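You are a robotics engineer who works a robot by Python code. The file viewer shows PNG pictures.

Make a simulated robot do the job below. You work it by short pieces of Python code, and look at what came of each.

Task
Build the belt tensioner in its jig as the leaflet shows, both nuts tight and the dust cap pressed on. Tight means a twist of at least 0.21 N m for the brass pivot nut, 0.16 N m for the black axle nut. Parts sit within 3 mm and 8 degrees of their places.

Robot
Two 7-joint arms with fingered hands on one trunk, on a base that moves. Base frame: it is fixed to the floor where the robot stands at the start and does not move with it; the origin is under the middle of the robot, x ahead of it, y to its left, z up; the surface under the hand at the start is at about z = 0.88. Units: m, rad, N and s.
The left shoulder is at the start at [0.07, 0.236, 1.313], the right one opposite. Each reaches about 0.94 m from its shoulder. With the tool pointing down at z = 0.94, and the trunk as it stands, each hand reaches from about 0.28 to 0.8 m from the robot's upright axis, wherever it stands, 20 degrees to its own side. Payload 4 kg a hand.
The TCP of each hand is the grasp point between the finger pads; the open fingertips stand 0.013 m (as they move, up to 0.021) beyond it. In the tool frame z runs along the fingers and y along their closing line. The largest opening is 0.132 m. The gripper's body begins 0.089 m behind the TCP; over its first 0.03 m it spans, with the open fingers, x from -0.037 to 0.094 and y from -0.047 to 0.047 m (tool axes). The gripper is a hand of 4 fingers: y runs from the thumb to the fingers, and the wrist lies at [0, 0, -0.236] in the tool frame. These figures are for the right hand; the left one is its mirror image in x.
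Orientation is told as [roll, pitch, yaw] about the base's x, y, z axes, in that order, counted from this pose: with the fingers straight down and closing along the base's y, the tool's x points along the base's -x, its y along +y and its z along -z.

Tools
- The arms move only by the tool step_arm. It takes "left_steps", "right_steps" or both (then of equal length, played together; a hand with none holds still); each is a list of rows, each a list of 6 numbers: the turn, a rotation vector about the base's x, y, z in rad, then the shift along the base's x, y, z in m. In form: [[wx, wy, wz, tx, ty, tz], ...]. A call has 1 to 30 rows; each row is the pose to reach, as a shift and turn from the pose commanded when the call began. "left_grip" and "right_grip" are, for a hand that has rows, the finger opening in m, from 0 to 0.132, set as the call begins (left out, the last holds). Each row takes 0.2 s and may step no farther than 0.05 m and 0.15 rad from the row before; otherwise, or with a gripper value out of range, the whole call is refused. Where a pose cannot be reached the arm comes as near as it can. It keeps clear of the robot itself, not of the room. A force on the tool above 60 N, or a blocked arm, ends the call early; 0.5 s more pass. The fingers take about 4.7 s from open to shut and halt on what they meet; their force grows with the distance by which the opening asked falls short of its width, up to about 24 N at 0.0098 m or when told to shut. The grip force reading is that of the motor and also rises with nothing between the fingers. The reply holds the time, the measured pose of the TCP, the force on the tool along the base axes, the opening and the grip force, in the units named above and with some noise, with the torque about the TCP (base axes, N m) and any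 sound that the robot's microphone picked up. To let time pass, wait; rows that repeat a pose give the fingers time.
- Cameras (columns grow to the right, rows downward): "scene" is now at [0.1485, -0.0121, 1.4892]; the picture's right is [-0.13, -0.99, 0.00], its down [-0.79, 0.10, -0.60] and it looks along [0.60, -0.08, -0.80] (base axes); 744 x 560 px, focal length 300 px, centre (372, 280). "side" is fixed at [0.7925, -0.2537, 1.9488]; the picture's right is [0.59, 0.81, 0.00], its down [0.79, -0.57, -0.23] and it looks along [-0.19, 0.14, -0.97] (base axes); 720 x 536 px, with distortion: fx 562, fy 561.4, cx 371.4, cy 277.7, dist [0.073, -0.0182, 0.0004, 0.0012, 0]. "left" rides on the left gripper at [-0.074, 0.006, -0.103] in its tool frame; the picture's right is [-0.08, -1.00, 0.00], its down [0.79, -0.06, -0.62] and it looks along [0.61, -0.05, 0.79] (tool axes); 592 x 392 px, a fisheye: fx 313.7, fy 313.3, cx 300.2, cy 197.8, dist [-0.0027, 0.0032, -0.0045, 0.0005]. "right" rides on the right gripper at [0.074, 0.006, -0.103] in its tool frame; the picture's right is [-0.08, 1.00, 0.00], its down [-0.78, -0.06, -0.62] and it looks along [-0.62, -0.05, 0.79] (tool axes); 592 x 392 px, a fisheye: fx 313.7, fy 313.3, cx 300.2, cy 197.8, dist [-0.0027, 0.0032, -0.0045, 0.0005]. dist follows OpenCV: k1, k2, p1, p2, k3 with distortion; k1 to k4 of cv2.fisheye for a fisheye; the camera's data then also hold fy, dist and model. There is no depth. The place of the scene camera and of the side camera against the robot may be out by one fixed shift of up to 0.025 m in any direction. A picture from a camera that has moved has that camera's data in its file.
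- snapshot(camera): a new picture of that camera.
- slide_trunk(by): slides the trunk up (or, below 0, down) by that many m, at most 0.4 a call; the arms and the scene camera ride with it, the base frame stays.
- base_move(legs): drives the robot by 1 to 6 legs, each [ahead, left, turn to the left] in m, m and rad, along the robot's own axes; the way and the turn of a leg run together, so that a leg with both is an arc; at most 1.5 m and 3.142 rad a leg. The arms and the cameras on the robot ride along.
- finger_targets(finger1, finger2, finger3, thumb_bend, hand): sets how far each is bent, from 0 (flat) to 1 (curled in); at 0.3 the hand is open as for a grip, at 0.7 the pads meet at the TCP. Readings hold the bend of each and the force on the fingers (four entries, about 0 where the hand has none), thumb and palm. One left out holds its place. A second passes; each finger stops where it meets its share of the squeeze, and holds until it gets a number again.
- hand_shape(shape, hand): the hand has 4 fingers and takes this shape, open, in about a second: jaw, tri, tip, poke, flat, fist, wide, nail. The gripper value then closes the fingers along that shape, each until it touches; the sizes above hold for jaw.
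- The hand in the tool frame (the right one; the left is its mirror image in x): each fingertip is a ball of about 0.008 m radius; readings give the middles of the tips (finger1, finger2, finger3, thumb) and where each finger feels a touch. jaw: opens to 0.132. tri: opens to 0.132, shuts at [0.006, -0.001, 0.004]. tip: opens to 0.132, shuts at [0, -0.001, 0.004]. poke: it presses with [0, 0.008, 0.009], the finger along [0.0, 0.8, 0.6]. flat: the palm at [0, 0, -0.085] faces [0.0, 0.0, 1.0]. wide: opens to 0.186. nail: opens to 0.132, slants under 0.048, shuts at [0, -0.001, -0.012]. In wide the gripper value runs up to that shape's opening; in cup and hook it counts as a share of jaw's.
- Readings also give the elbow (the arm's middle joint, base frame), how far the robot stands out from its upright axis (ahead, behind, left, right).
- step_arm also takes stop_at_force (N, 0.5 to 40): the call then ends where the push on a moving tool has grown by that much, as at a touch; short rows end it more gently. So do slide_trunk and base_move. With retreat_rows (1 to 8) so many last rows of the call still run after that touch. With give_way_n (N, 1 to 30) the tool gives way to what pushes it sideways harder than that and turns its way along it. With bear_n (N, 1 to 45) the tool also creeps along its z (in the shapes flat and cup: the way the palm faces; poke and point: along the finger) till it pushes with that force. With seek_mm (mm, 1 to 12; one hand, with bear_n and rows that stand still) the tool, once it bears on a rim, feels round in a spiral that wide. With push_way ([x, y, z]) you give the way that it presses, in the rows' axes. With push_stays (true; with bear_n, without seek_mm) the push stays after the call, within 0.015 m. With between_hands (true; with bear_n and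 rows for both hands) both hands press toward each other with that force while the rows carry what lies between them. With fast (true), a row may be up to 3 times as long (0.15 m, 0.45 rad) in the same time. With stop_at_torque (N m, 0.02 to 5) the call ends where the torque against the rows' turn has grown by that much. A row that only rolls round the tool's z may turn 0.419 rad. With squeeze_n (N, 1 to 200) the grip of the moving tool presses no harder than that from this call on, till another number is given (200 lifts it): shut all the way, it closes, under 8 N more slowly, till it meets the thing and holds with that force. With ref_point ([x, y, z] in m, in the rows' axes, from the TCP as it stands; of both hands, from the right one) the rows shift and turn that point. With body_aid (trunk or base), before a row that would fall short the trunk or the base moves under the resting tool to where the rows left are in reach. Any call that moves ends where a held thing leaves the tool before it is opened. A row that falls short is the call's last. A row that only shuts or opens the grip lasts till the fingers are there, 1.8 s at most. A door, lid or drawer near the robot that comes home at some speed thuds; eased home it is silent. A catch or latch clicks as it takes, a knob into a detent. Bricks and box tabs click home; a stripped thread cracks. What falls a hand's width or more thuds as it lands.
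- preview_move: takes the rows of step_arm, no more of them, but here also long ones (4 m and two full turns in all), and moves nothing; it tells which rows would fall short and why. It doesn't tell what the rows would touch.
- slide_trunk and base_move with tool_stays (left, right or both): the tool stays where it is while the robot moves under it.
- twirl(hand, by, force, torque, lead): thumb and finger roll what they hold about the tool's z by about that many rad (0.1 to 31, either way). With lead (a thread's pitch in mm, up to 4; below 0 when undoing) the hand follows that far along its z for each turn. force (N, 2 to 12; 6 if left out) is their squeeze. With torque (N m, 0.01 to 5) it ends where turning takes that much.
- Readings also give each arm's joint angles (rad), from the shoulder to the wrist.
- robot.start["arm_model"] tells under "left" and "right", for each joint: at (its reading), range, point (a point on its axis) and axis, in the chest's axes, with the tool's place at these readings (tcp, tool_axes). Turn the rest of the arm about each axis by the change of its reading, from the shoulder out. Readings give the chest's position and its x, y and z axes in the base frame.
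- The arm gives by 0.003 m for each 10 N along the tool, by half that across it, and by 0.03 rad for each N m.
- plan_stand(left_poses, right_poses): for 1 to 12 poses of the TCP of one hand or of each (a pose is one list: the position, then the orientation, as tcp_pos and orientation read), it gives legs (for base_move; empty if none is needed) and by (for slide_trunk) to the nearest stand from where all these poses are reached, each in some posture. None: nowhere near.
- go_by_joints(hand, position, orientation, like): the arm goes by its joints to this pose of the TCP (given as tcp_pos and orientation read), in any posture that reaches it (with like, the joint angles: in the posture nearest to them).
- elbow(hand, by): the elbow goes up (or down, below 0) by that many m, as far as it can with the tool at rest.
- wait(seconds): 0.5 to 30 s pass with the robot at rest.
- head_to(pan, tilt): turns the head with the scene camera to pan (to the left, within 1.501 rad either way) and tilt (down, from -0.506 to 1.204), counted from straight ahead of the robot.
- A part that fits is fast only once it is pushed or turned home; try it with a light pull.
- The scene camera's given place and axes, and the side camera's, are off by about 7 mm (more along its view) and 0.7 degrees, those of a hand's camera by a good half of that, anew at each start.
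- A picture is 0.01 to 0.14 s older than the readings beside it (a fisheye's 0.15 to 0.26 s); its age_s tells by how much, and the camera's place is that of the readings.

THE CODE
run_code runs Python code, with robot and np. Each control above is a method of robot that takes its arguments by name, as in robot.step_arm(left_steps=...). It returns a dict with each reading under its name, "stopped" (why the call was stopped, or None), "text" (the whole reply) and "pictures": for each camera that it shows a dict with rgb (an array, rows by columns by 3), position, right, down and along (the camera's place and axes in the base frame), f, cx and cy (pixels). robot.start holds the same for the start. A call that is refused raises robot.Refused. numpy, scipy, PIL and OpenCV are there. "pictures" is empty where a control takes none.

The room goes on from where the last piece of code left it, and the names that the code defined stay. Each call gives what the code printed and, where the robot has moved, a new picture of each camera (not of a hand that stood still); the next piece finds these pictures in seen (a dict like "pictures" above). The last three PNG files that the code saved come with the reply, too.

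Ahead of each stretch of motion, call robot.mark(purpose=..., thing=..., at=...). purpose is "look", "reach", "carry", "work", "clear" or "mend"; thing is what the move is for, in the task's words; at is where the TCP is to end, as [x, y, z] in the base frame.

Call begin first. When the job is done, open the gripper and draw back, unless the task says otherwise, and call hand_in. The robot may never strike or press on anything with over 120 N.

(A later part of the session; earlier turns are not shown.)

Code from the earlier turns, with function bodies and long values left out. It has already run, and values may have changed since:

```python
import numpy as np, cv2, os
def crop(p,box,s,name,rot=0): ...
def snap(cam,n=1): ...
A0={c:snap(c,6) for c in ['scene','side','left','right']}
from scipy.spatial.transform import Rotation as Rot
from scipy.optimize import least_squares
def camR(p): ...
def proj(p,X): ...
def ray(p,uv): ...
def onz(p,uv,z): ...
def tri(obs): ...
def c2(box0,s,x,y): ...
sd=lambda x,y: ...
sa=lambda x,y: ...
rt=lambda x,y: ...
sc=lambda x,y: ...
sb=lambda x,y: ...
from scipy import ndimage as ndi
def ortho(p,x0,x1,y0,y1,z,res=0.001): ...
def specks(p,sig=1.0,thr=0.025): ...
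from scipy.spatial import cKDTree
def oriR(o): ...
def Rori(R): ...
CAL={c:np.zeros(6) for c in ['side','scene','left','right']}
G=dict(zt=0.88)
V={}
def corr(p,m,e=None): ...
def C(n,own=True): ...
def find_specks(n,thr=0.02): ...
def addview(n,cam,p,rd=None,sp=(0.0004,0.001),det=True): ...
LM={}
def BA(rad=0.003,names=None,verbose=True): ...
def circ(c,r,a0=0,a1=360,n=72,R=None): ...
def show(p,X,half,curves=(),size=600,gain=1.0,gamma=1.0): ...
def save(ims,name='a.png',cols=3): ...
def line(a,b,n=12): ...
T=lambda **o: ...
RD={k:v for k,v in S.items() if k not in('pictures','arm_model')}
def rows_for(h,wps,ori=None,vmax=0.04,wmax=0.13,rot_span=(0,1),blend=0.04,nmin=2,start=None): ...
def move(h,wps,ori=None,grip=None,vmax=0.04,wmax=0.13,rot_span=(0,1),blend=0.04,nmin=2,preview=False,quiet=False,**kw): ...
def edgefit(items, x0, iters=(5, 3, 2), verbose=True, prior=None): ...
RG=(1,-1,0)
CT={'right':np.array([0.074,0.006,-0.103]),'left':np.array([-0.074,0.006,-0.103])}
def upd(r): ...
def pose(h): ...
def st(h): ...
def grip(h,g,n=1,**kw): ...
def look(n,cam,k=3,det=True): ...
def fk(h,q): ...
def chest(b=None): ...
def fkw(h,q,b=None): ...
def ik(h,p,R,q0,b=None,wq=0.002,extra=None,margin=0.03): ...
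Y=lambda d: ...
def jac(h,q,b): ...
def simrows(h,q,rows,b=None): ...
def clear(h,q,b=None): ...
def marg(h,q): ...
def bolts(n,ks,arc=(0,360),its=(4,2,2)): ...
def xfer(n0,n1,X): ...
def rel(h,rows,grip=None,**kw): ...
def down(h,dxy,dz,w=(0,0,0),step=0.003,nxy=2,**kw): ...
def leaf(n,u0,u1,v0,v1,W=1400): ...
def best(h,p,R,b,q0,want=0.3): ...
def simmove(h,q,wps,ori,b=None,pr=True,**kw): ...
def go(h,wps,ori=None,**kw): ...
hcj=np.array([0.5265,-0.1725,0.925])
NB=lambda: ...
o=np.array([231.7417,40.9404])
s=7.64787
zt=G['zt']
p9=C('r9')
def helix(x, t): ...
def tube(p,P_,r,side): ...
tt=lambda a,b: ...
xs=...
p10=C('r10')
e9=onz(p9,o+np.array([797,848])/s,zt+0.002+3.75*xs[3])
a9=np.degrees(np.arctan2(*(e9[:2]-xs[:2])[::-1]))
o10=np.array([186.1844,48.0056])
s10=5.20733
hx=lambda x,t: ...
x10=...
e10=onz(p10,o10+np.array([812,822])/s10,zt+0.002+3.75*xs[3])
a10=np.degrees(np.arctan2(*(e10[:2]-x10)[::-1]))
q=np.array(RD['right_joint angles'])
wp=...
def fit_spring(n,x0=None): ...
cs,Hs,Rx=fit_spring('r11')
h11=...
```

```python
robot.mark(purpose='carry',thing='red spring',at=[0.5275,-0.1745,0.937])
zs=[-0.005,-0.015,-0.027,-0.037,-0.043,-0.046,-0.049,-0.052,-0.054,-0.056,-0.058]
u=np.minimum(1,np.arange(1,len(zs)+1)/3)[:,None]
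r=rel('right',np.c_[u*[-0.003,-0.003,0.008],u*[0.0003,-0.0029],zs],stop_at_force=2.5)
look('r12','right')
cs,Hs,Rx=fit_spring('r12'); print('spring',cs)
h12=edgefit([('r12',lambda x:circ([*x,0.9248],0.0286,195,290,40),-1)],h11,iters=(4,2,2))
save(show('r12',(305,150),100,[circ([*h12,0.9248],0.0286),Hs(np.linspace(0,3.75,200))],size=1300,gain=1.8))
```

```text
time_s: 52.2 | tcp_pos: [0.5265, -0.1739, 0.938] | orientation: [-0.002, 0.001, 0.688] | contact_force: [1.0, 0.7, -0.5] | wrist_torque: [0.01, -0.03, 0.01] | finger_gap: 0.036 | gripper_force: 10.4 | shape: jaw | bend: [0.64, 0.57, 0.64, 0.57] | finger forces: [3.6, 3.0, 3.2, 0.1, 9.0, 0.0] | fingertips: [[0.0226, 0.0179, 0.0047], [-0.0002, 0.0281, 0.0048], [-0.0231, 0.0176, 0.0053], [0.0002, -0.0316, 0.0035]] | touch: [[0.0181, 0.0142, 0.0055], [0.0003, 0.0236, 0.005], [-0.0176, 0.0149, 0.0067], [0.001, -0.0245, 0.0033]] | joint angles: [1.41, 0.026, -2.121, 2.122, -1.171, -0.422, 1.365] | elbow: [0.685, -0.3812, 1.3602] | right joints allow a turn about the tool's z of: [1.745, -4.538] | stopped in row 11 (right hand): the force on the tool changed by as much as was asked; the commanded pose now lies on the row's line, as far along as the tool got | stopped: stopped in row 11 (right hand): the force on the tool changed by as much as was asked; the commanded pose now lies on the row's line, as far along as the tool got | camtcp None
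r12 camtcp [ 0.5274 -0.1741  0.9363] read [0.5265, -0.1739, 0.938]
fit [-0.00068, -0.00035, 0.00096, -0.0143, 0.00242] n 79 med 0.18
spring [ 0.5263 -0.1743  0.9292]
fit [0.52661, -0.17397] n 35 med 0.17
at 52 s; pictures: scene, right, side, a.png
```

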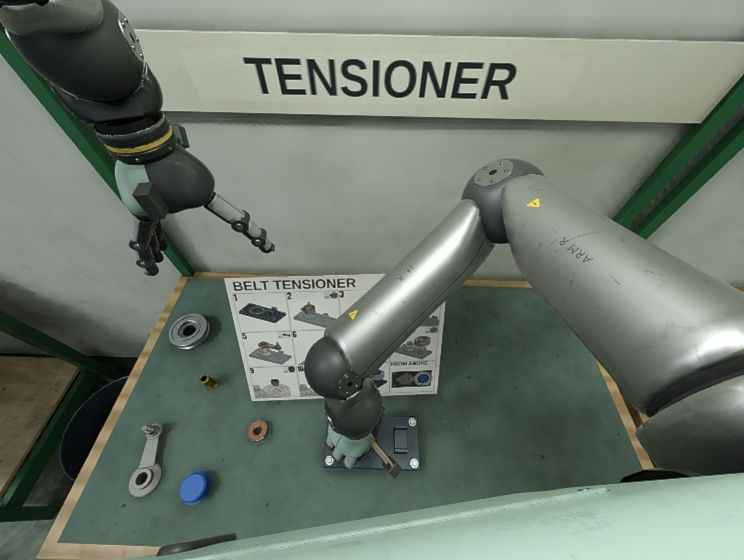

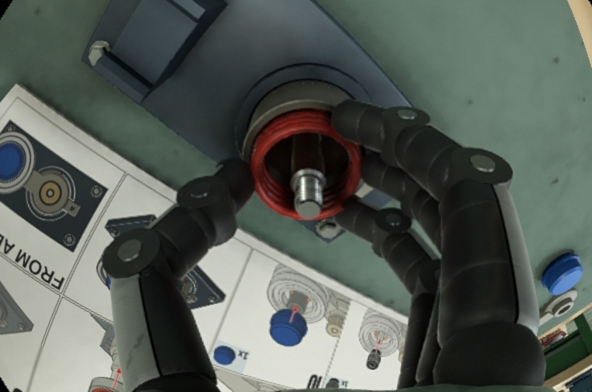

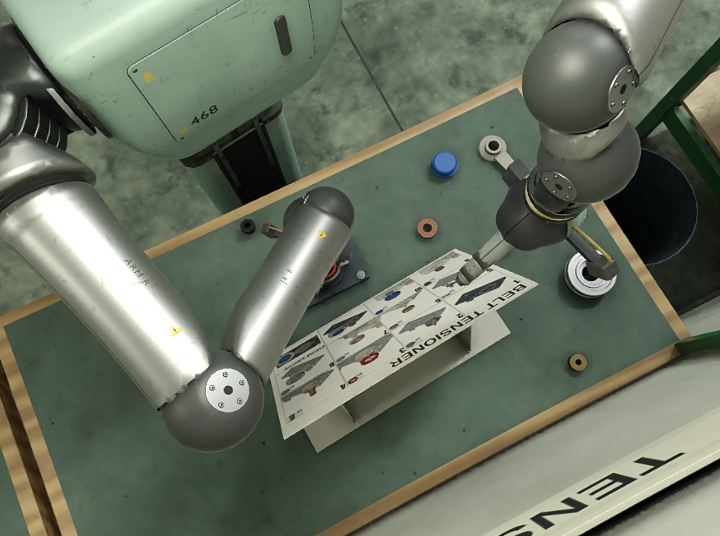

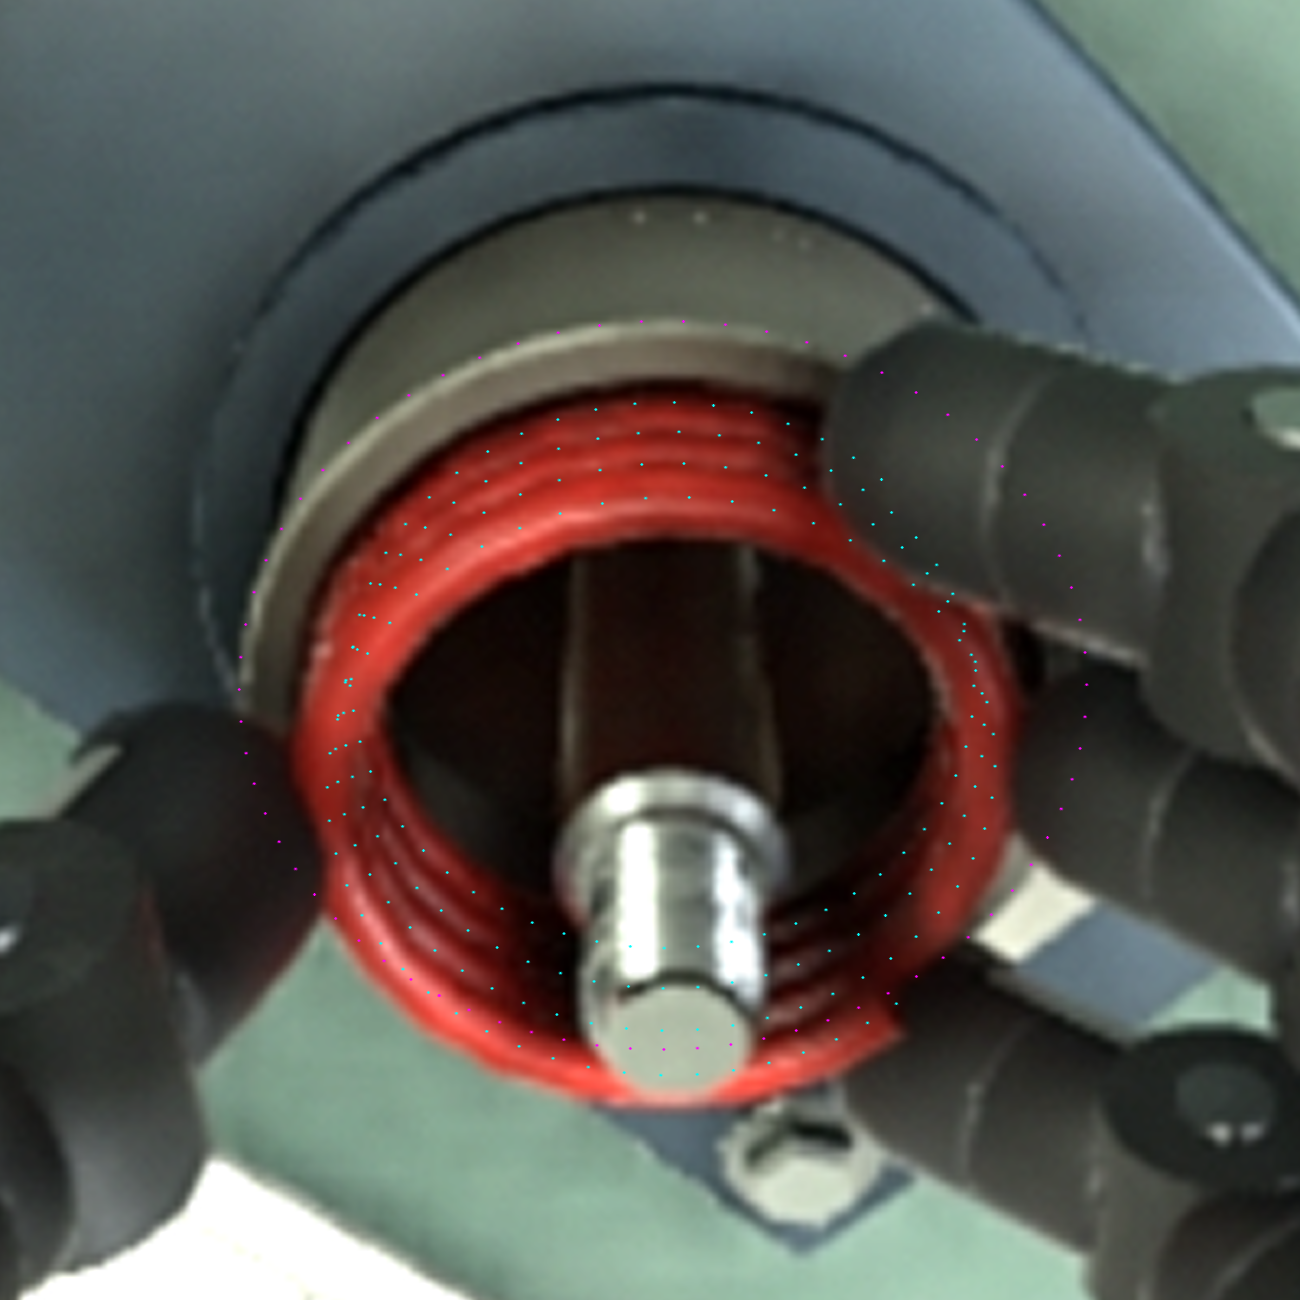

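```python
robot.mark(purpose='clear',thing='red spring',at=[0.56,-0.46,0.99])
r=grip('right',0.06)
look('r13','right')
save(show('r13',(305,150),100,[],size=1000,gain=1.8))
q=np.array(RD['right_joint angles'])
simmove('right',q,[[0.527,-0.174,0.995],[0.535,-0.3,0.995],[0.57,-0.46,0.98]],85,None,rot_span=(0.25,1))
simmove('left',np.array(RD['left_joint angles']),[[0.69,0.16,1.2],[0.69,0.158,0.965]],90,None,blend=0.1)
```

```text
time_s: 53.8 | tcp_pos: [0.5265, -0.1739, 0.9382] | orientation: [-0.004, 0.001, 0.688] | contact_force: [-0.2, 0.5, -0.1] | mean force: [-0.05, 0.06, 0.01] | wrist_torque: [-0.01, 0.01, 0.0] | finger_gap: 0.0613 | gripper_force: 0.1 | shape: jaw | bend: [0.52, 0.51, 0.52, 0.51] | finger forces: [0.0, 0.1, 0.0, 0.1, 0.0, 0.0] | fingertips: [[0.0226, 0.0382, 0.0053], [0.0006, 0.0389, 0.0056], [-0.0231, 0.0381, 0.0043], [0.0, -0.0412, 0.004]] | joint angles: [1.41, 0.026, -2.119, 2.121, -1.171, -0.422, 1.367] | elbow: [0.6826, -0.3798, 1.3597] | right joints allow a turn about the tool's z of: [1.745, -4.538] | stopped: None | camtcp None
r13 camtcp [ 0.5276 -0.1741  0.9365] read [0.5265, -0.1739, 0.9382]
 rows 12 err 0.0 marg 0.06 clr [0.174 0.162 0.094 0.163 0.051] q [ 1.72  1.12 -2.38  2.36 -1.01 -0.41 -0.38] elbow [ 0.52 -0.7   1.44]
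 rows 16 err 0.0 marg 0.09 clr [0.159 0.116 0.07  0.164 0.07 ] q [ 1.71  0.97 -2.31  1.99 -0.96 -0.16 -0.64] elbow [0.56 0.35 1.44]
at 54 s; pictures: scene, right, side, a.png
```

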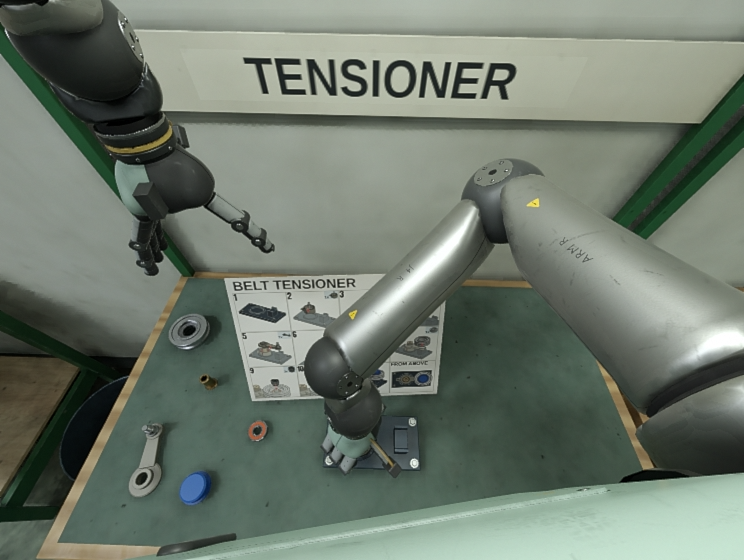

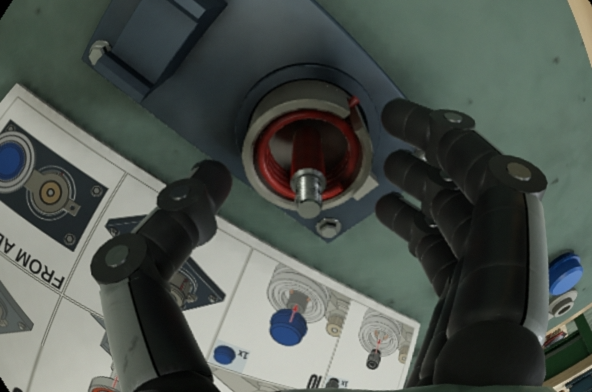

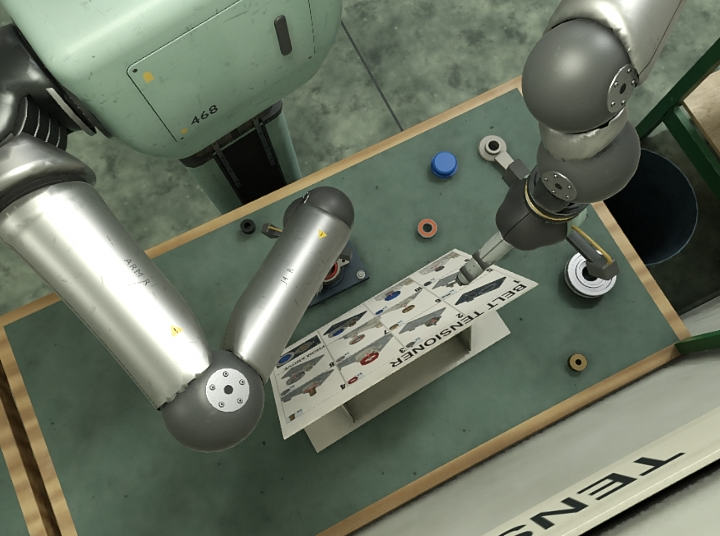

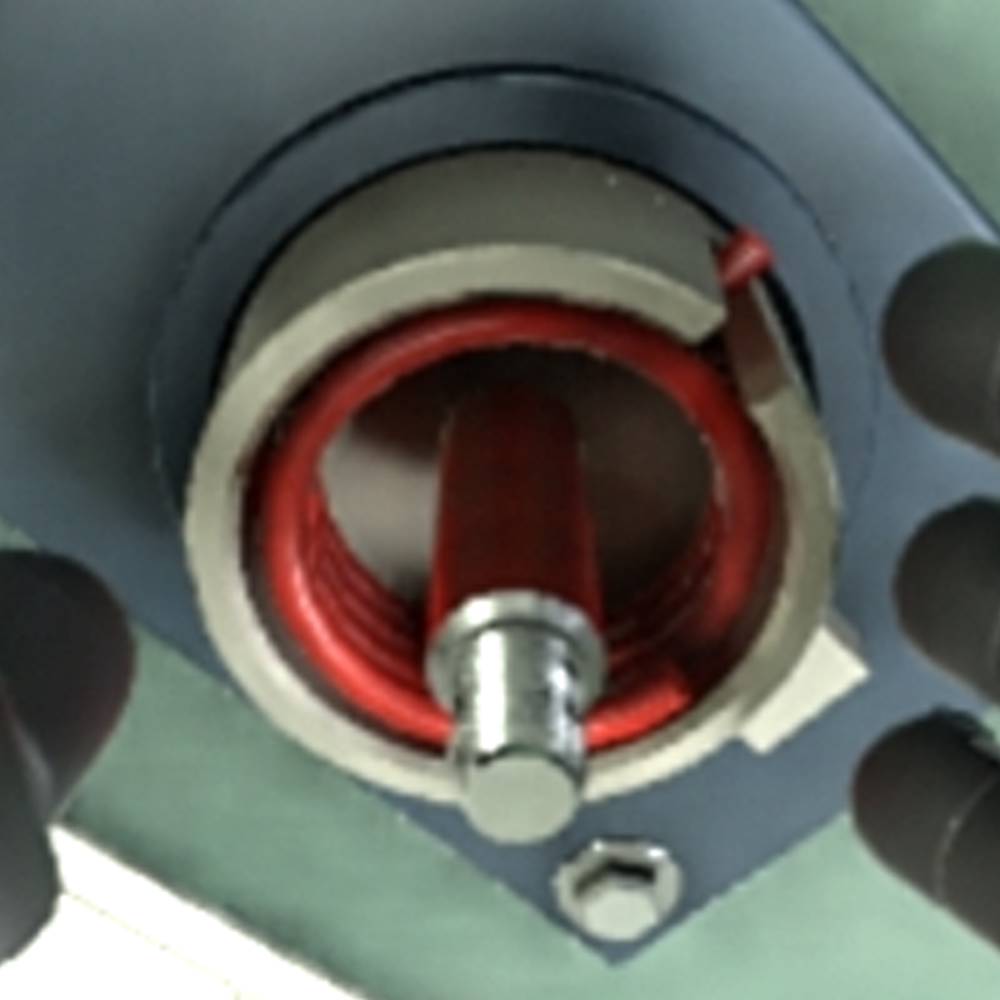

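```python
def both(L,Rr,lg=None,rg=None):
    a=rows_for('left',*L[:2],**L[2]); b=rows_for('right',*Rr[:2],**Rr[2]); n=max(len(a),len(b))
    a=rows_for('left',*L[:2],nmin=n,**L[2]); b=rows_for('right',*Rr[:2],nmin=n,**Rr[2])
    k=dict(left_steps=a.round(5).tolist(),right_steps=b.round(5).tolist())
    r=robot.preview_move(**k); assert 'every row is in reach' in r['text'],r['text']
    if lg is not None: k['left_grip']=lg
    if rg is not None: k['right_grip']=rg
    r=upd(robot.step_arm(**k)); st('left'); st('right'); return r
print(T(side0=sa(583,626),scene0=sb(622,570)))
robot.mark(purpose='reach',thing='brass bush',at=[0.69,0.158,0.918])
r=upd(robot.hand_shape(shape='tip',hand='left'))
r=both(([[0.69,0.16,1.2],[0.6905,0.1575,0.962]],90,dict(blend=0.1)),([[0.527,-0.174,1.0],[0.535,-0.3,0.995],[0.57,-0.46,0.98]],85,dict(rot_span=(0.25,1),blend=0.03)),lg=0.04)
look('l14','left'); look('r14','right')
bc=np.array([0.6905,0.1575,0.9196])
save([show('l14',bc-[0,0,0.015],0.035,[circ(bc,0.0105),circ([*bc[:2],zt],0.015)],size=800,gain=1.4),show('r14',hcj,0.08,size=800)])
```

```text
(array([0.6908, 0.1568, 0.9201]), [array([-0.5,  0.3]), array([-0.4, -0.1])])
time_s: 58.3 | tcp_pos: [0.6915, 0.1567, 0.9624] | orientation: [0.002, -0.002, 1.57] | contact_force: [-0.7, 0.0, 0.0] | wrist_torque: [-0.01, -0.01, 0.02] | finger_gap: 0.0414 | gripper_force: 0.1 | shape: tip | bend: [0.01, 0.58, 0.01, 0.57] | finger forces: [0.1, 0.0, 0.1, 0.0, 0.0, 0.1] | fingertips: [[-0.0226, 0.1024, -0.0106], [-0.0008, 0.028, 0.0041], [0.0228, 0.1011, -0.011], [0.0, -0.0302, 0.0028]] | joint angles: [1.573, 1.028, -2.117, 1.979, -1.063, -0.208, -0.674] | elbow: [0.5459, 0.3553, 1.4149] | left joints allow a turn about the tool's z of: [2.443, -3.665] | stopped: None | camtcp None
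time_s: 58.3 | tcp_pos: [0.5705, -0.4612, 0.9804] | orientation: [0.005, 0.008, 1.484] | contact_force: [-1.0, -0.2, -0.5] | wrist_torque: [-0.04, 0.02, -0.02] | finger_gap: 0.0607 | gripper_force: 0.1 | shape: jaw | bend: [0.52, 0.52, 0.52, 0.51] | finger forces: [0.1, 0.0, 0.0, 0.1, 0.0, 0.1] | fingertips: [[0.0226, 0.0382, 0.0053], [0.0001, 0.0384, 0.0055], [-0.0231, 0.0381, 0.0043], [-0.0001, -0.0401, 0.004]] | joint angles: [1.531, 1.182, -2.136, 2.365, -1.14, -0.428, -0.391] | elbow: [0.4986, -0.7066, 1.4072] | right joints allow a turn about the tool's z of: [3.316, -2.618] | stopped: None | camtcp None
l14 camtcp [0.6912 0.156  0.9615] read [0.6915, 0.1567, 0.9624]
r14 camtcp [ 0.5719 -0.4616  0.9773] read [0.5705, -0.4612, 0.9804]
at 58 s; pictures: scene, right, left, side, a.png
```

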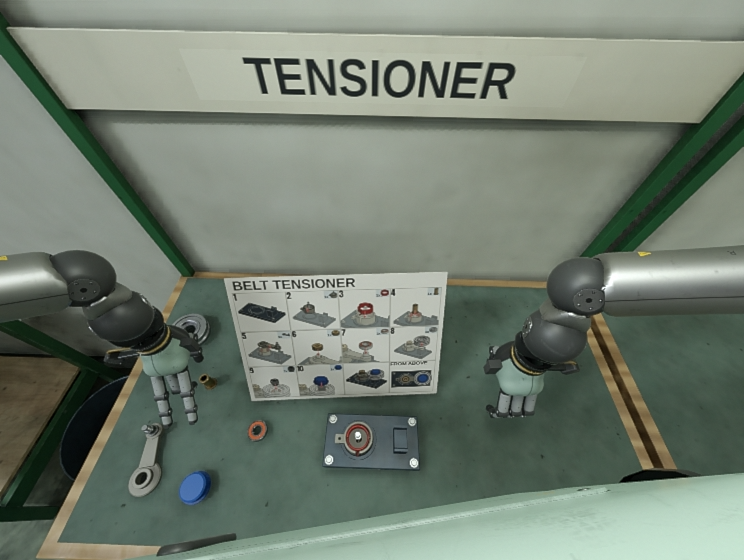

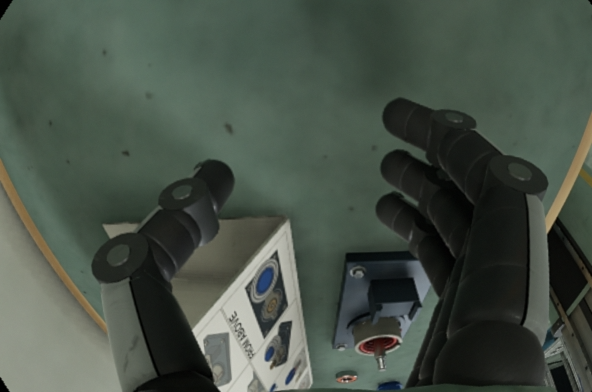

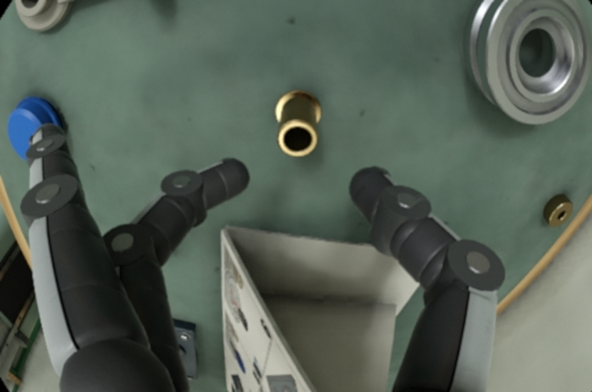

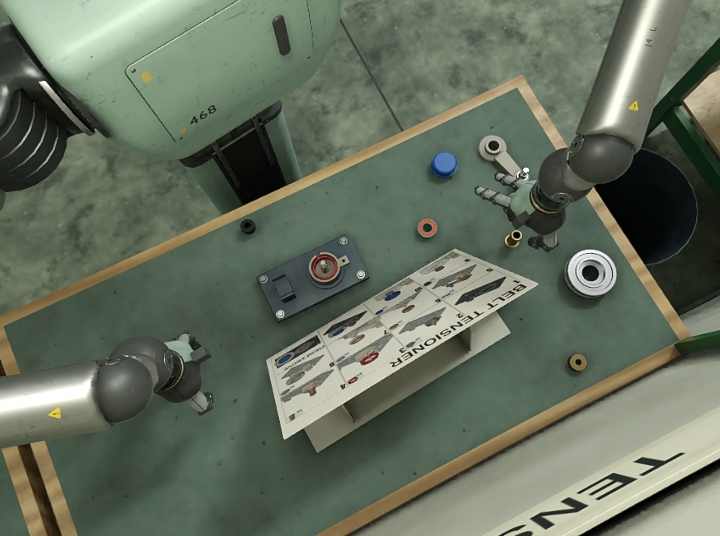

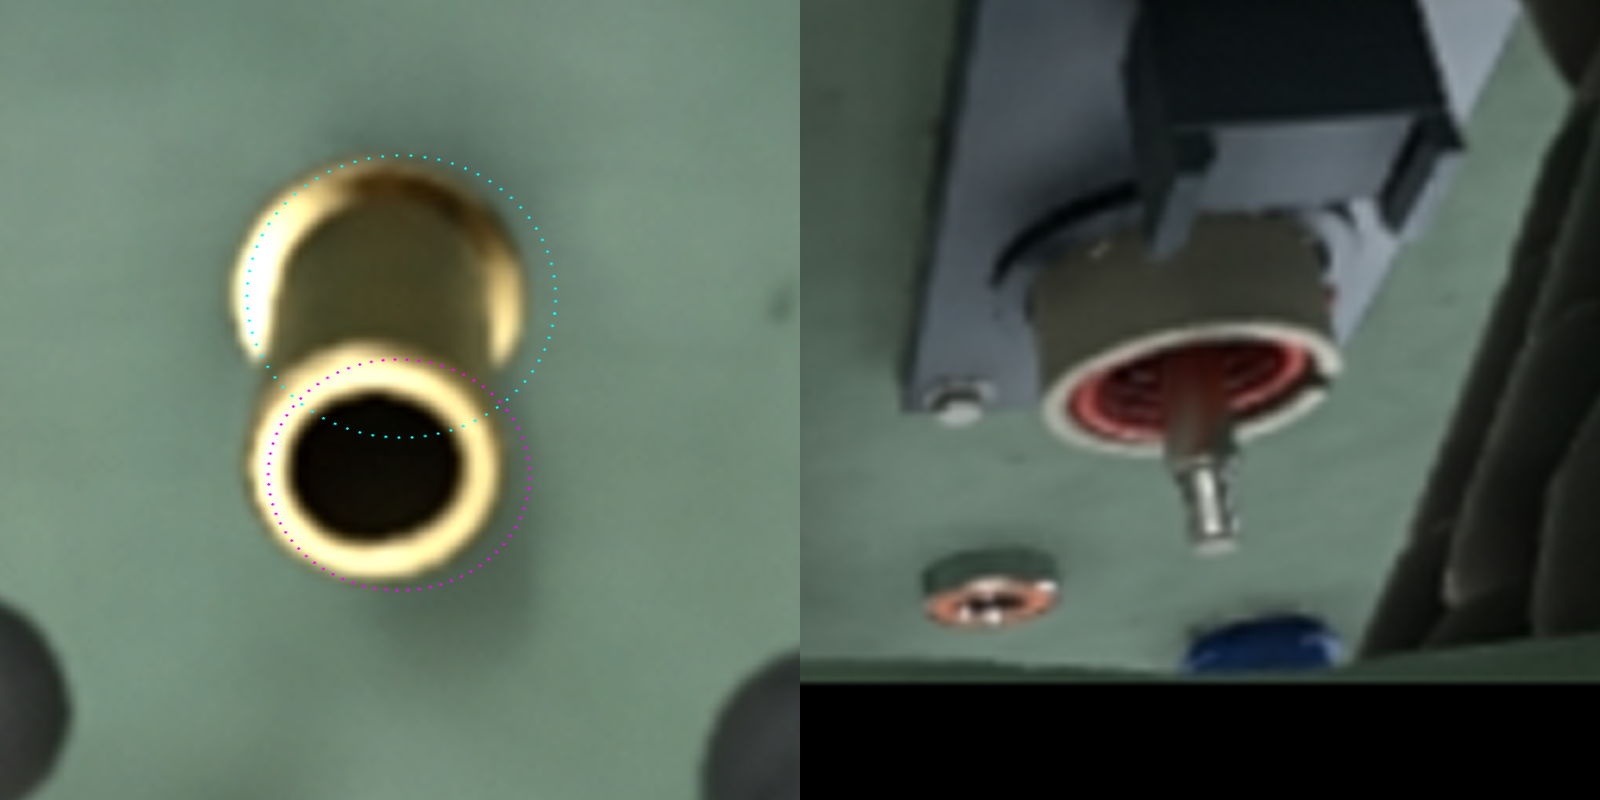

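```python
for n in V:
    if V[n]['cam'] in CT: V[n]['sig']=(0.0008,0.0015)
BA(0.004,NB(),verbose=False); BA(0.002,NB(),verbose=False); print({k:(v*1000).round(1) for k,v in CAL.items()},G['zt'],V['l14']['e'],len(V['l14']['sp']),V['r14']['e']); zt=G['zt']
BR=(1,0,-1)
xb=edgefit([('l14',lambda x:circ(x[:3],x[3],0,360,40),1),('l14',lambda x:circ(x[:3],x[4],0,360,40),-1),('l14',lambda x:circ([x[0],x[1],zt+0.002],x[5],-10,190,30),-1,BR)],[0.6886,0.1578,0.9196,0.007,0.0102,0.0143],iters=(3,2,2))
def tipov(n,r=(0.007,0.007,0.007,0.008)):
    v=V[n]; h=v['cam']; R=camR(v['p']); Rt=oriR(v['rd'][h+'_orientation']); p=v['p']['position']-Rt@CT[h]
    return [circ(p+Rt@t,r_,R=R,n=30) for t,r_ in zip(np.array(v['rd'][h+'_fingertips']),r)]
a=show(C('l14',False),(300,175),110,tipov('l14'),size=900,gain=1.8); b=show(C('r13',False),(300,175),110,tipov('r13'),size=900,gain=1.8)[:,::-1]
save([a,b])
```

```text
{'side': array([-2. ,  3.9,  2.8,  0.5, -0.7,  4.3]), 'scene': array([  7.2,   8.8,   9.4, -10.5,   8.6,  -2. ]), 'left': array([ 0.4, -1.6,  2.3,  7.7,  0.4, -8.1]), 'right': array([-1.6,  3.5, -0.1,  0.5, -5.9, -2.3])} 0.8813152252650175 [ 0.001   0.      0.0008 -0.0002 -0.001   0.0006] 15 [-0.0008 -0.0002  0.0004  0.0016 -0.002  -0.0004]
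fit [0.69036, 0.15781, 0.92137, 0.00714, 0.00961, 0.01385] n 106 med 0.11
at 58 s; pictures: a.png
```

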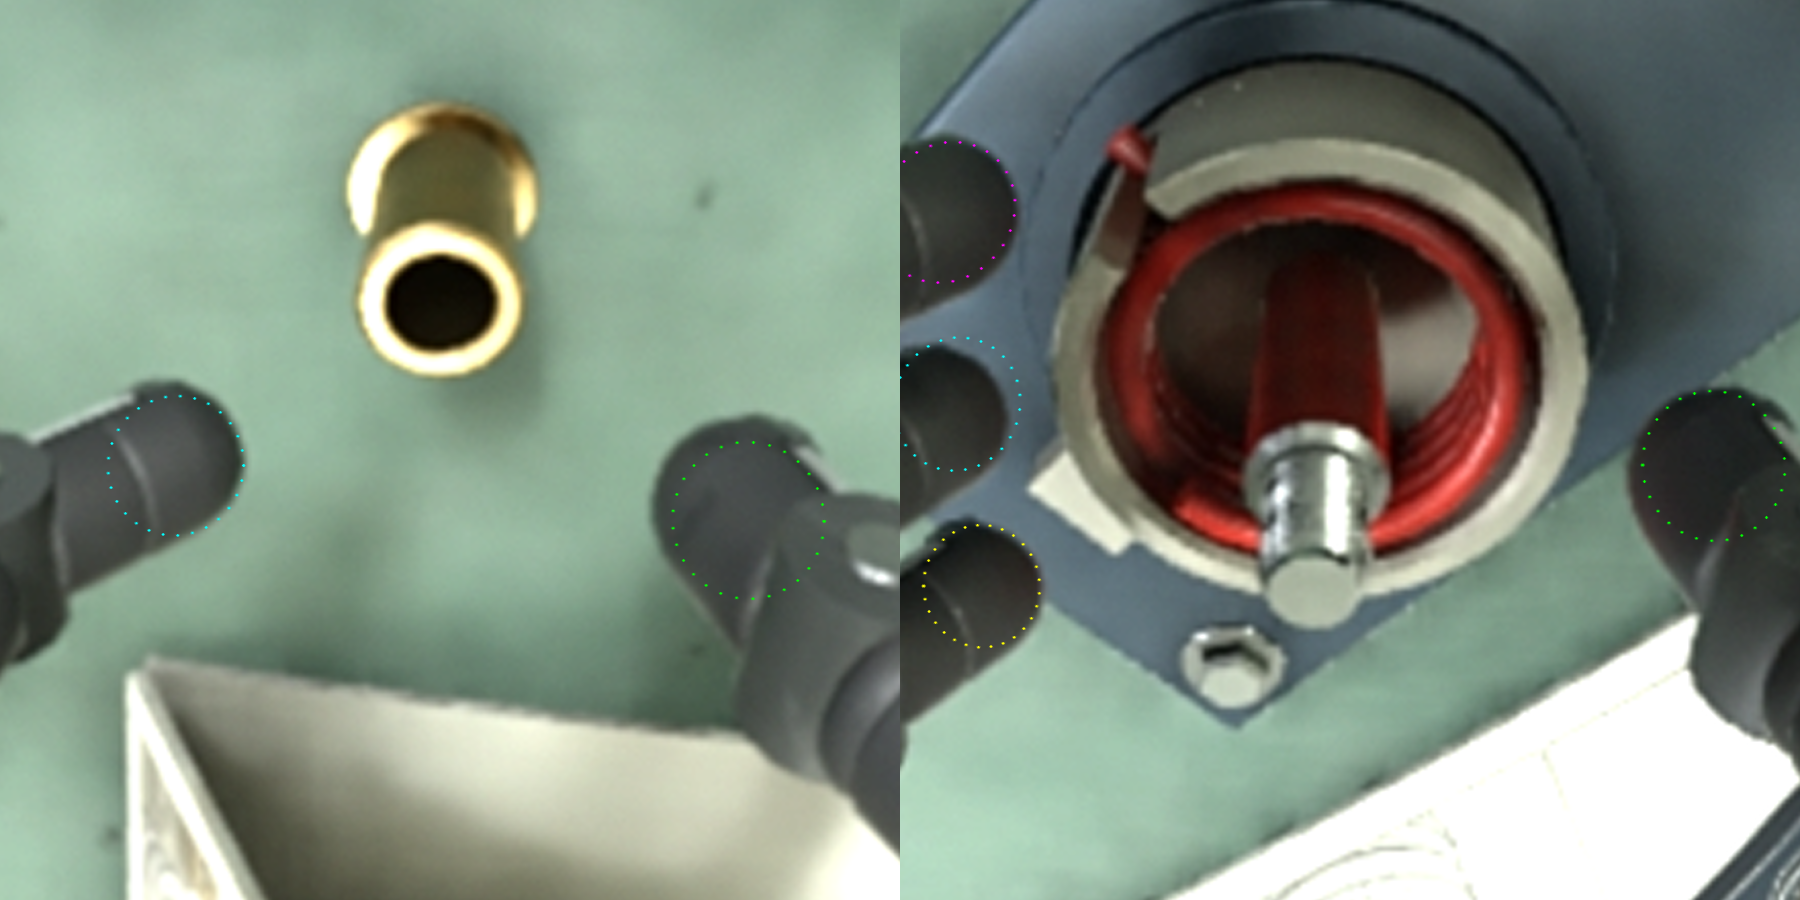

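```python
def disc(p,c,r=9):
    g=p['rgb'].astype(float).mean(2); 
    for it in range(3):
        a=np.linspace(0,2*np.pi,48,endpoint=False); ss=np.arange(3,r+7,0.1); Q=np.array(c)+ss[None,:,None]*np.c_[np.cos(a),np.sin(a)][:,None]-0.5
        pr=ndi.map_coordinates(np.log(g+10),[Q[...,1],Q[...,0]],order=3); d=pr[:,:-16]-pr[:,16:]; k=d.argmax(1); m=d.max(1); P_=Q[np.arange(48),k+8]+0.5
        el=cv2.fitEllipse(P_[m>0.4*np.median(m)].astype(np.float32)); c=el[0]
    return np.array(c),np.round(el[1],1)
def toolcam(n):
    v=V[n]; h=v['cam']; sg=1 if h=='right' else -1
    Rt=oriR(v['rd'][h+'_orientation']); q=dict(v['p']); R=Rt.T@camR(q); q.update(position=CT[h],right=R[:,0],down=R[:,1],along=R[:,2]); return q
dr=[disc(A0['right'],c) for c in [(127,196),(121,254),(532,176)]]; dl=[disc(A0['left'],c) for c in [(482,208),(487,266),(68,186)]]
print(dr,dl)
qr=corr(toolcam('right0'),CAL['right']); ql_=toolcam('left0')
Xd=[]
for (c,_),xp in zip(dr,[0.011,0.012,0.033]):
    d=ray(qr,c)[0]; Xd.append((qr['position']+d*(xp-qr['position'][0])/d[0])*[-1,1,1])
print(np.array(Xd)); uvl=np.array([c for c,_ in dl]); print(proj(corr(ql_,CAL['left']),Xd)-uvl)
sol=least_squares(lambda t:(proj(corr(ql_,np.r_[t,CAL['left'][3:]]),Xd)-uvl).ravel(),CAL['left'][:3],x_scale=0.001); print(sol.x,sol.fun)
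```

```text
[(array([126.0591, 195.4256]), array([14. , 20.7])), (array([121.4193, 253.965 ]), array([18.5, 26.9])), (array([532.746, 176.114]), array([14.8, 26.6]))] [(array([478.9549, 208.8132]), array([16.4, 24.9])), (array([488.2254, 267.0609]), array([18.6, 27.6])), (array([ 69.5643, 185.2792]), array([16.2, 26.8]))]
[[-0.011  -0.0689 -0.0197]
 [-0.012  -0.0546 -0.0511]
 [-0.033   0.0581 -0.0525]]
[[ 2.5014  3.8031]
 [-2.531   8.7398]
 [-3.4774  9.6423]]
[-0.      0.0006  0.0015] [ 2.5073 -2.0313 -1.9947  0.8701  0.107   0.4739]
at 58 s; pictures: none, as the robot has not moved
```

```python
import inspect
# fold the finger-based calibration into the BA by freezing the hand cameras' translations
_BA=BA
FIX={'left':np.array([0.0,0.0006,0.0015]),'right':CAL['right'][:3].copy()}
def locate(n,rad=0.004,verbose=True):
    # refine one view's pose against the speck map and bolts
    v=V[n]; Tm=cKDTree(G['sp']); s=v['sp']; m=0
    for rd_ in (rad,0.0025,0.0015):
        Xw=[LM[k] for k in v['obs'] if k in LM]; uv=[v['obs'][k] for k in v['obs'] if k in LM]
        if len(s):
            X=np.atleast_2d(onz(C(n),s[:,:2],G['zt'])); d,i=Tm.query(X[:,:2]); ok=d<rd_
            Xw+=[[*G['sp'][j],G['zt']] for j in i[ok]]; uv+=list(s[ok,:2])
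        m=len(Xw)
        if m<2: break
        Xw=np.array(Xw); uv=np.array(uv)
        f=lambda e:np.r_[((proj(corr(v['p'],CAL[v['cam']],e),Xw)-uv)/0.5).ravel(),e/np.array([0.003]*3+[0.002]*3)]
        so=least_squares(f,v['e'],loss='cauchy',f_scale=1.5,x_scale=0.001); v['e']=so.x
    if verbose: print(n,'located on',m,'e',(v['e']*1000).round(1))
CAL['left'][:3]=FIX['left']
for n in V:
    if V[n]['cam']=='left': locate(n)
def vtcp(n):
    v=V[n]; h=v['cam']; Rt=Rot.from_rotvec(v['e'][3:]).as_matrix()@oriR(v['rd'][h+'_orientation']); return v['p']['position']+v['e'][:3]-Rt@CT[h],Rt
def off(n): return pose(V[n]['cam'])[0]-vtcp(n)[0]
xb=edgefit([('l14',lambda x:circ(x[:3],x[3],0,360,40),1),('l14',lambda x:circ(x[:3],x[4],0,360,40),-1),('l14',lambda x:circ([x[0],x[1],zt+0.002],x[5],-10,190,30),-1,BR)],xb,iters=(3,2,2))
print(vtcp('l14')[0],off('l14'))
c=np.array([xb[0],xb[1],xb[2]-0.0025])+Y(90)@[0,0.0005,0]+off('l14')
robot.mark(purpose='reach',thing='brass bush',at=c.tolist())
r=go('left',[c+[0,0,0.022],c],90,vmax=0.015)
look('l15','left'); locate('l15')
xb2=edgefit([('l15',lambda x:circ(x[:3],xb[3],0,360,40),1),('l15',lambda x:circ(x[:3],xb[4],0,360,40),-1),('l15',lambda x:circ([x[0],x[1],x[2]-xb[2]+zt+0.002],xb[5],-10,190,30),-1,BR)],xb[:3],iters=(5,3,2))
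p,R=vtcp('l15'); print('bush top in tool',R.T@(xb2-p))
```

```text
left0 located on 18 e [ 0.5  0.2 -2.7  0.3 -0.2 -0.5]
l4 located on 20 e [ 1.  -0.8 -1.2 -0.2 -0.3  0.2]
l7 located on 21 e [ 2.2  0.3 -4.4 -0.1 -0.4  1.3]
l8 located on 33 e [ 1.6  0.3 -2.   0.8  0.  -0.3]
l11 located on 35 e [ 1.1 -0.2 -1.7 -0.5  0.5 -0.6]
l14 located on 11 e [ 1.5  1.3 -1.1  0.2 -0.6  0.4]
fit [0.69039, 0.15781, 0.92141, 0.00714, 0.00961, 0.01386] n 106 med 0.11
[0.6928 0.1573 0.9604] [-0.0014 -0.0009  0.0016]
time_s: 60.6 | tcp_pos: [0.6871, 0.1572, 0.9208] | orientation: [0.003, -0.001, 1.566] | contact_force: [-0.2, 0.3, -0.8] | wrist_torque: [0.02, -0.05, 0.01] | finger_gap: 0.0414 | gripper_force: 0.0 | shape: tip | bend: [0.01, 0.58, 0.01, 0.57] | finger forces: [0.0, 0.0, 0.0, 0.0, 0.1, 0.1] | fingertips: [[-0.0226, 0.1024, -0.0106], [-0.0008, 0.028, 0.0041], [0.0228, 0.1011, -0.011], [0.0, -0.0302, 0.0028]] | joint angles: [1.477, 0.991, -2.131, 1.906, -0.972, -0.248, -0.721] | elbow: [0.5537, 0.3508, 1.3973] | left joints allow a turn about the tool's z of: [2.269, -3.84] | stopped: None | camtcp None
l15 camtcp [0.6882 0.157  0.9221] read [0.6871, 0.1572, 0.9208]
l15 located on 9 e [ 1.6 -0.  -2.8 -0.2 -0.   0.4]
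fit [0.69047, 0.15768, 0.92098] n 96 med 0.22
bush top in tool [-0.0008 -0.0006 -0.0016]
at 61 s; pictures: scene, left, side
```

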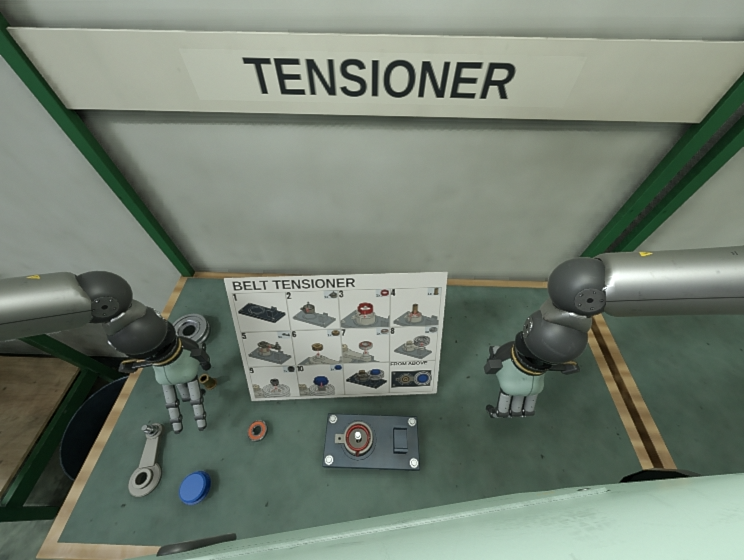

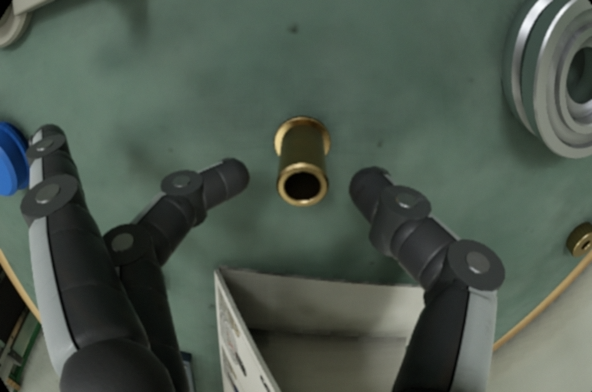

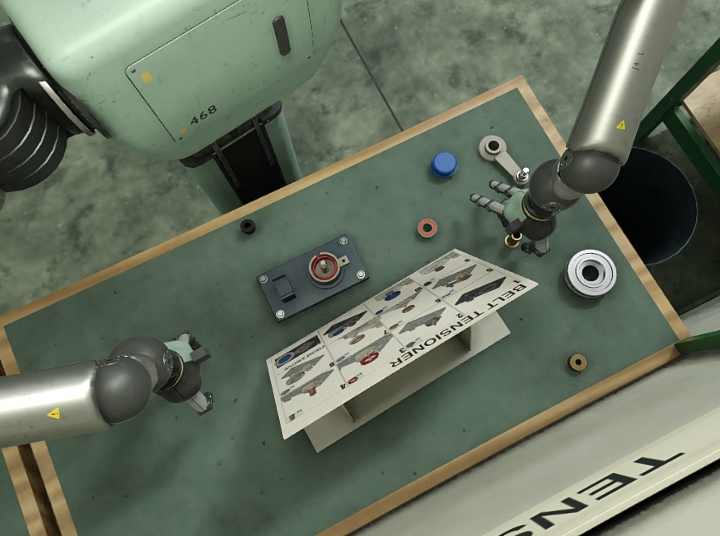

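```python
r=grip('left',0.0,squeeze_n=8)
look('l16','left'); locate('l16')
def fit_bush(n,c0,az):
    Rr=lambda x:Rot.from_rotvec([x[3],x[4],0]).as_matrix(); H=xb[2]-zt
    x=edgefit([(n,lambda x:circ(x[:3],xb[3],0,360,40,Rr(x)),1),(n,lambda x:circ(x[:3],xb[4],0,360,40,Rr(x)),-1),(n,lambda x:circ(x[:3]-(H-0.002)*Rr(x)[:,2],xb[5],az-100,az+100,30,Rr(x)),-1,BR)],[*c0,0,0],iters=(5,3,2),prior=[1,1,0.002,1,1])
    return x[:3],x[:3]-H*Rr(x)[:,2],Rr(x)
t16,b16,R16=fit_bush('l16',xb2,90)
p,R=vtcp('l16'); print('bush top in tool',R.T@(t16-p),R.T@(b16-p))
save(show('l16',t16-[0,0,0.015],0.035,[circ(t16,xb[4]),circ(b16,xb[5])],size=800,gain=1.4))
simmove('left',np.array(RD['left_joint angles']),[[0.688,0.157,0.98],[0.56,0.06,1.02],[0.5265,-0.1,1.02],[0.5255,-0.173,1.012]],90,None,blend=0.07)
```

```text
time_s: 62.5 | tcp_pos: [0.6871, 0.1573, 0.9208] | orientation: [0.003, -0.001, 1.566] | contact_force: [0.5, -0.2, 0.2] | mean force: [0.12, -0.14, 0.12] | wrist_torque: [-0.03, -0.03, -0.01] | finger_gap: 0.0188 | gripper_force: 7.9 | shape: tip | bend: [0.11, 0.65, 0.11, 0.65] | finger forces: [0.0, 6.2, 0.0, 0.0, 6.0, 0.0] | fingertips: [[-0.0234, 0.0929, -0.0037], [-0.0004, 0.0158, 0.0049], [0.0232, 0.0933, -0.0039], [-0.0005, -0.0169, 0.003]] | touch: [-, [0.0002, 0.0113, 0.0044], -, [-0.0001, -0.01, 0.0037]] | joint angles: [1.477, 0.991, -2.131, 1.906, -0.972, -0.248, -0.721] | elbow: [0.5537, 0.3508, 1.3973] | left joints allow a turn about the tool's z of: [2.269, -3.84] | stopped: None | camtcp None
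l16 camtcp [0.6882 0.1571 0.9221] read [0.6871, 0.1573, 0.9208]
l16 located on 8 e [ 1.1  0.1 -2.8 -0.2 -0.7  0.2]
fit [0.68791, 0.15797, 0.92137, -0.00386, -0.01838] n 103 med 0.19
bush top in tool [-0.0008  0.0015 -0.002 ] [-0.0006  0.0007  0.0381]
 rows 15 err 0.0 marg 0.02 clr [0.139 0.104 0.062 0.157 0.048] q [ 1.49  0.01 -1.91  2.21 -1.34 -0.27  0.61] elbow [0.69 0.05 1.39]
at 62 s; pictures: scene, left, side, a.png
```

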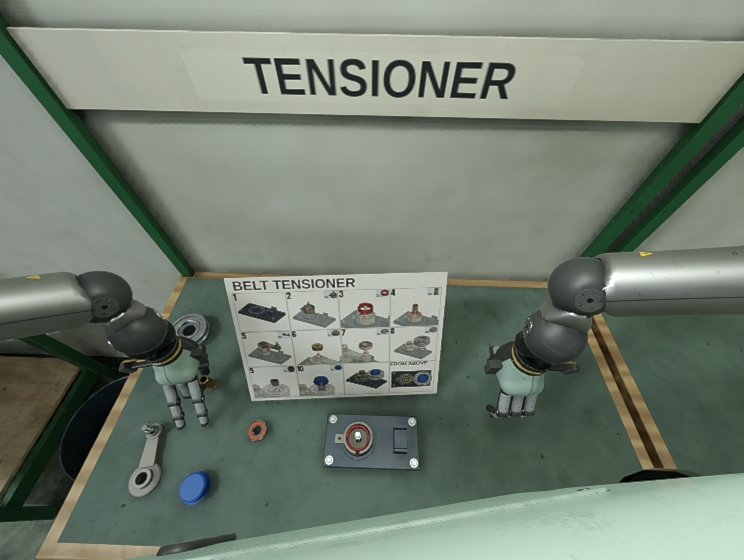

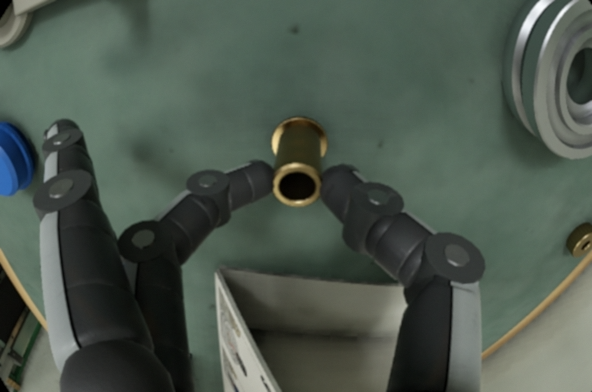

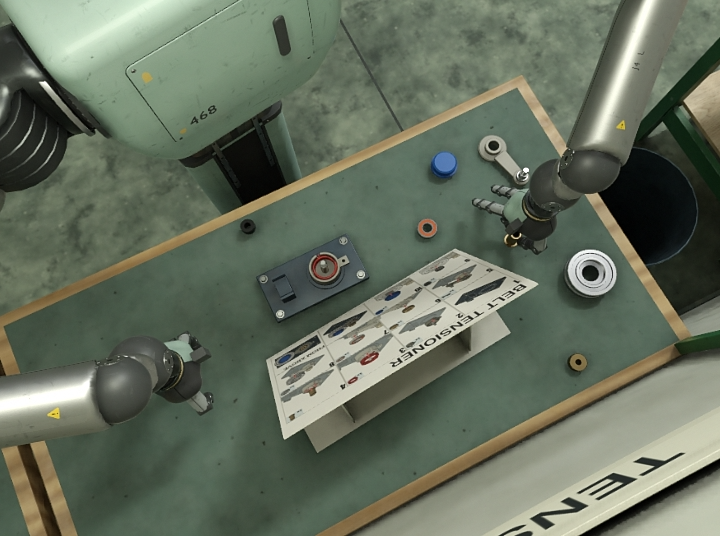

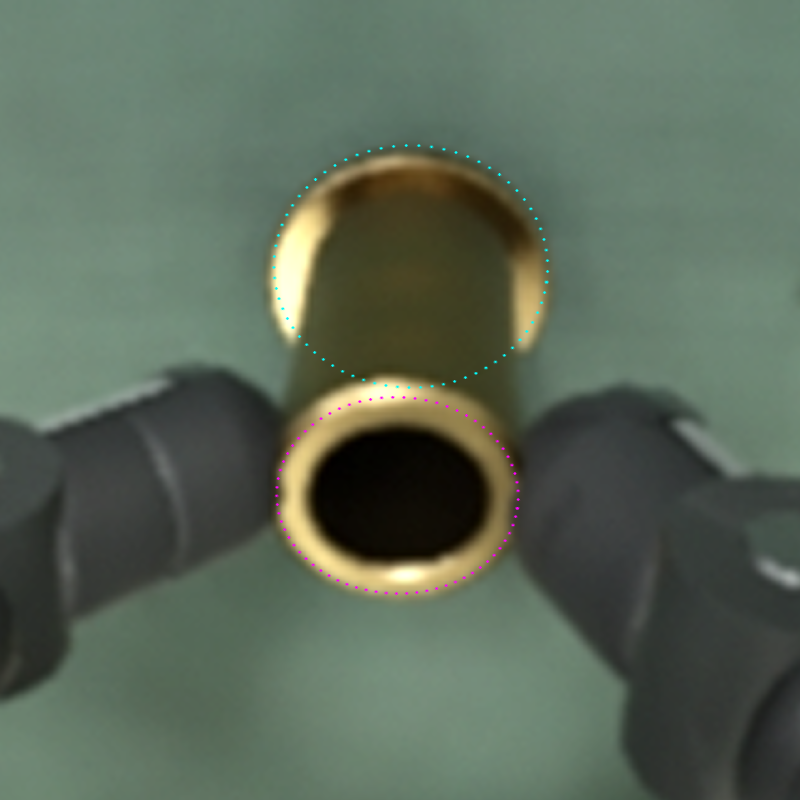

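```python
wp=[[0.688,0.157,0.97],[0.585,0.07,0.985],[0.535,-0.1,1.014],[0.5255,-0.173,1.008]]
simmove('left',np.array(RD['left_joint angles']),wp,90,None,blend=0.07)
robot.mark(purpose='carry',thing='brass bush',at=[0.526,-0.173,0.939])
r=go('left',wp,90,blend=0.07)
look('l17','left'); locate('l17'); look('r17','right'); locate('r17')
t17,b17,R17=fit_bush('l17',xfer('l16','l17',t16),90); print(t17,b17)
studc=lambda c:[circ([*c[:2],0.9577],0.004,n=20),circ([*c[:2],0.9248],0.0286)]
save([show(n,b17,0.06,studc(hcj)+[circ(t17,xb[4],n=30),circ(b17,xb[5],n=30)],size=900,gain=1.4) for n in('l17','r17')])
```

```text
rows 14 err 0.0 marg 0.11 clr [0.139 0.104 0.062 0.144 0.034] q [ 1.47  0.01 -1.91  2.2  -1.35 -0.28  0.6 ] elbow [0.69 0.05 1.39]
time_s: 66.3 | tcp_pos: [0.5262, -0.1721, 1.0077] | orientation: [-0.002, 0.001, 1.574] | contact_force: [-0.3, -0.2, -1.0] | wrist_torque: [0.0, 0.0, 0.01] | finger_gap: 0.0188 | gripper_force: 8.3 | shape: tip | bend: [0.18, 0.65, 0.18, 0.65] | finger forces: [0.1, 6.3, 0.0, 0.1, 6.3, 0.0] | fingertips: [[-0.0231, 0.0844, 0.001], [0.0002, 0.0176, 0.0055], [0.0228, 0.0852, -0.0001], [-0.0005, -0.0169, 0.003]] | touch: [-, [0.0001, 0.0111, 0.0048], -, [-0.0003, -0.0097, 0.0036]] | joint angles: [1.564, -0.026, -1.993, 2.222, -1.232, -0.26, 0.641] | elbow: [0.6891, 0.0331, 1.419] | left joints allow a turn about the tool's z of: [3.665, -2.269] | stopped: None | camtcp None
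l17 camtcp [ 0.5265 -0.1723  1.0078] read [0.5262, -0.1721, 1.0077]
l17 located on 15 e [ 0.8 -0.5 -0.4  0.4  0.   0.1]
r17 camtcp [ 0.572  -0.4618  0.9768] read [0.5698, -0.4626, 0.9791]
r17 located on 32 e [-0.6 -0.6  0.7 -0.4  0.4  1. ]
fit [0.52545, -0.17174, 1.00929, -0.00266, -0.04606] n 90 med 0.25
[ 0.5255 -0.1717  1.0093] [ 0.5273 -0.1719  0.9692]
at 66 s; pictures: scene, left, side, a.png
```

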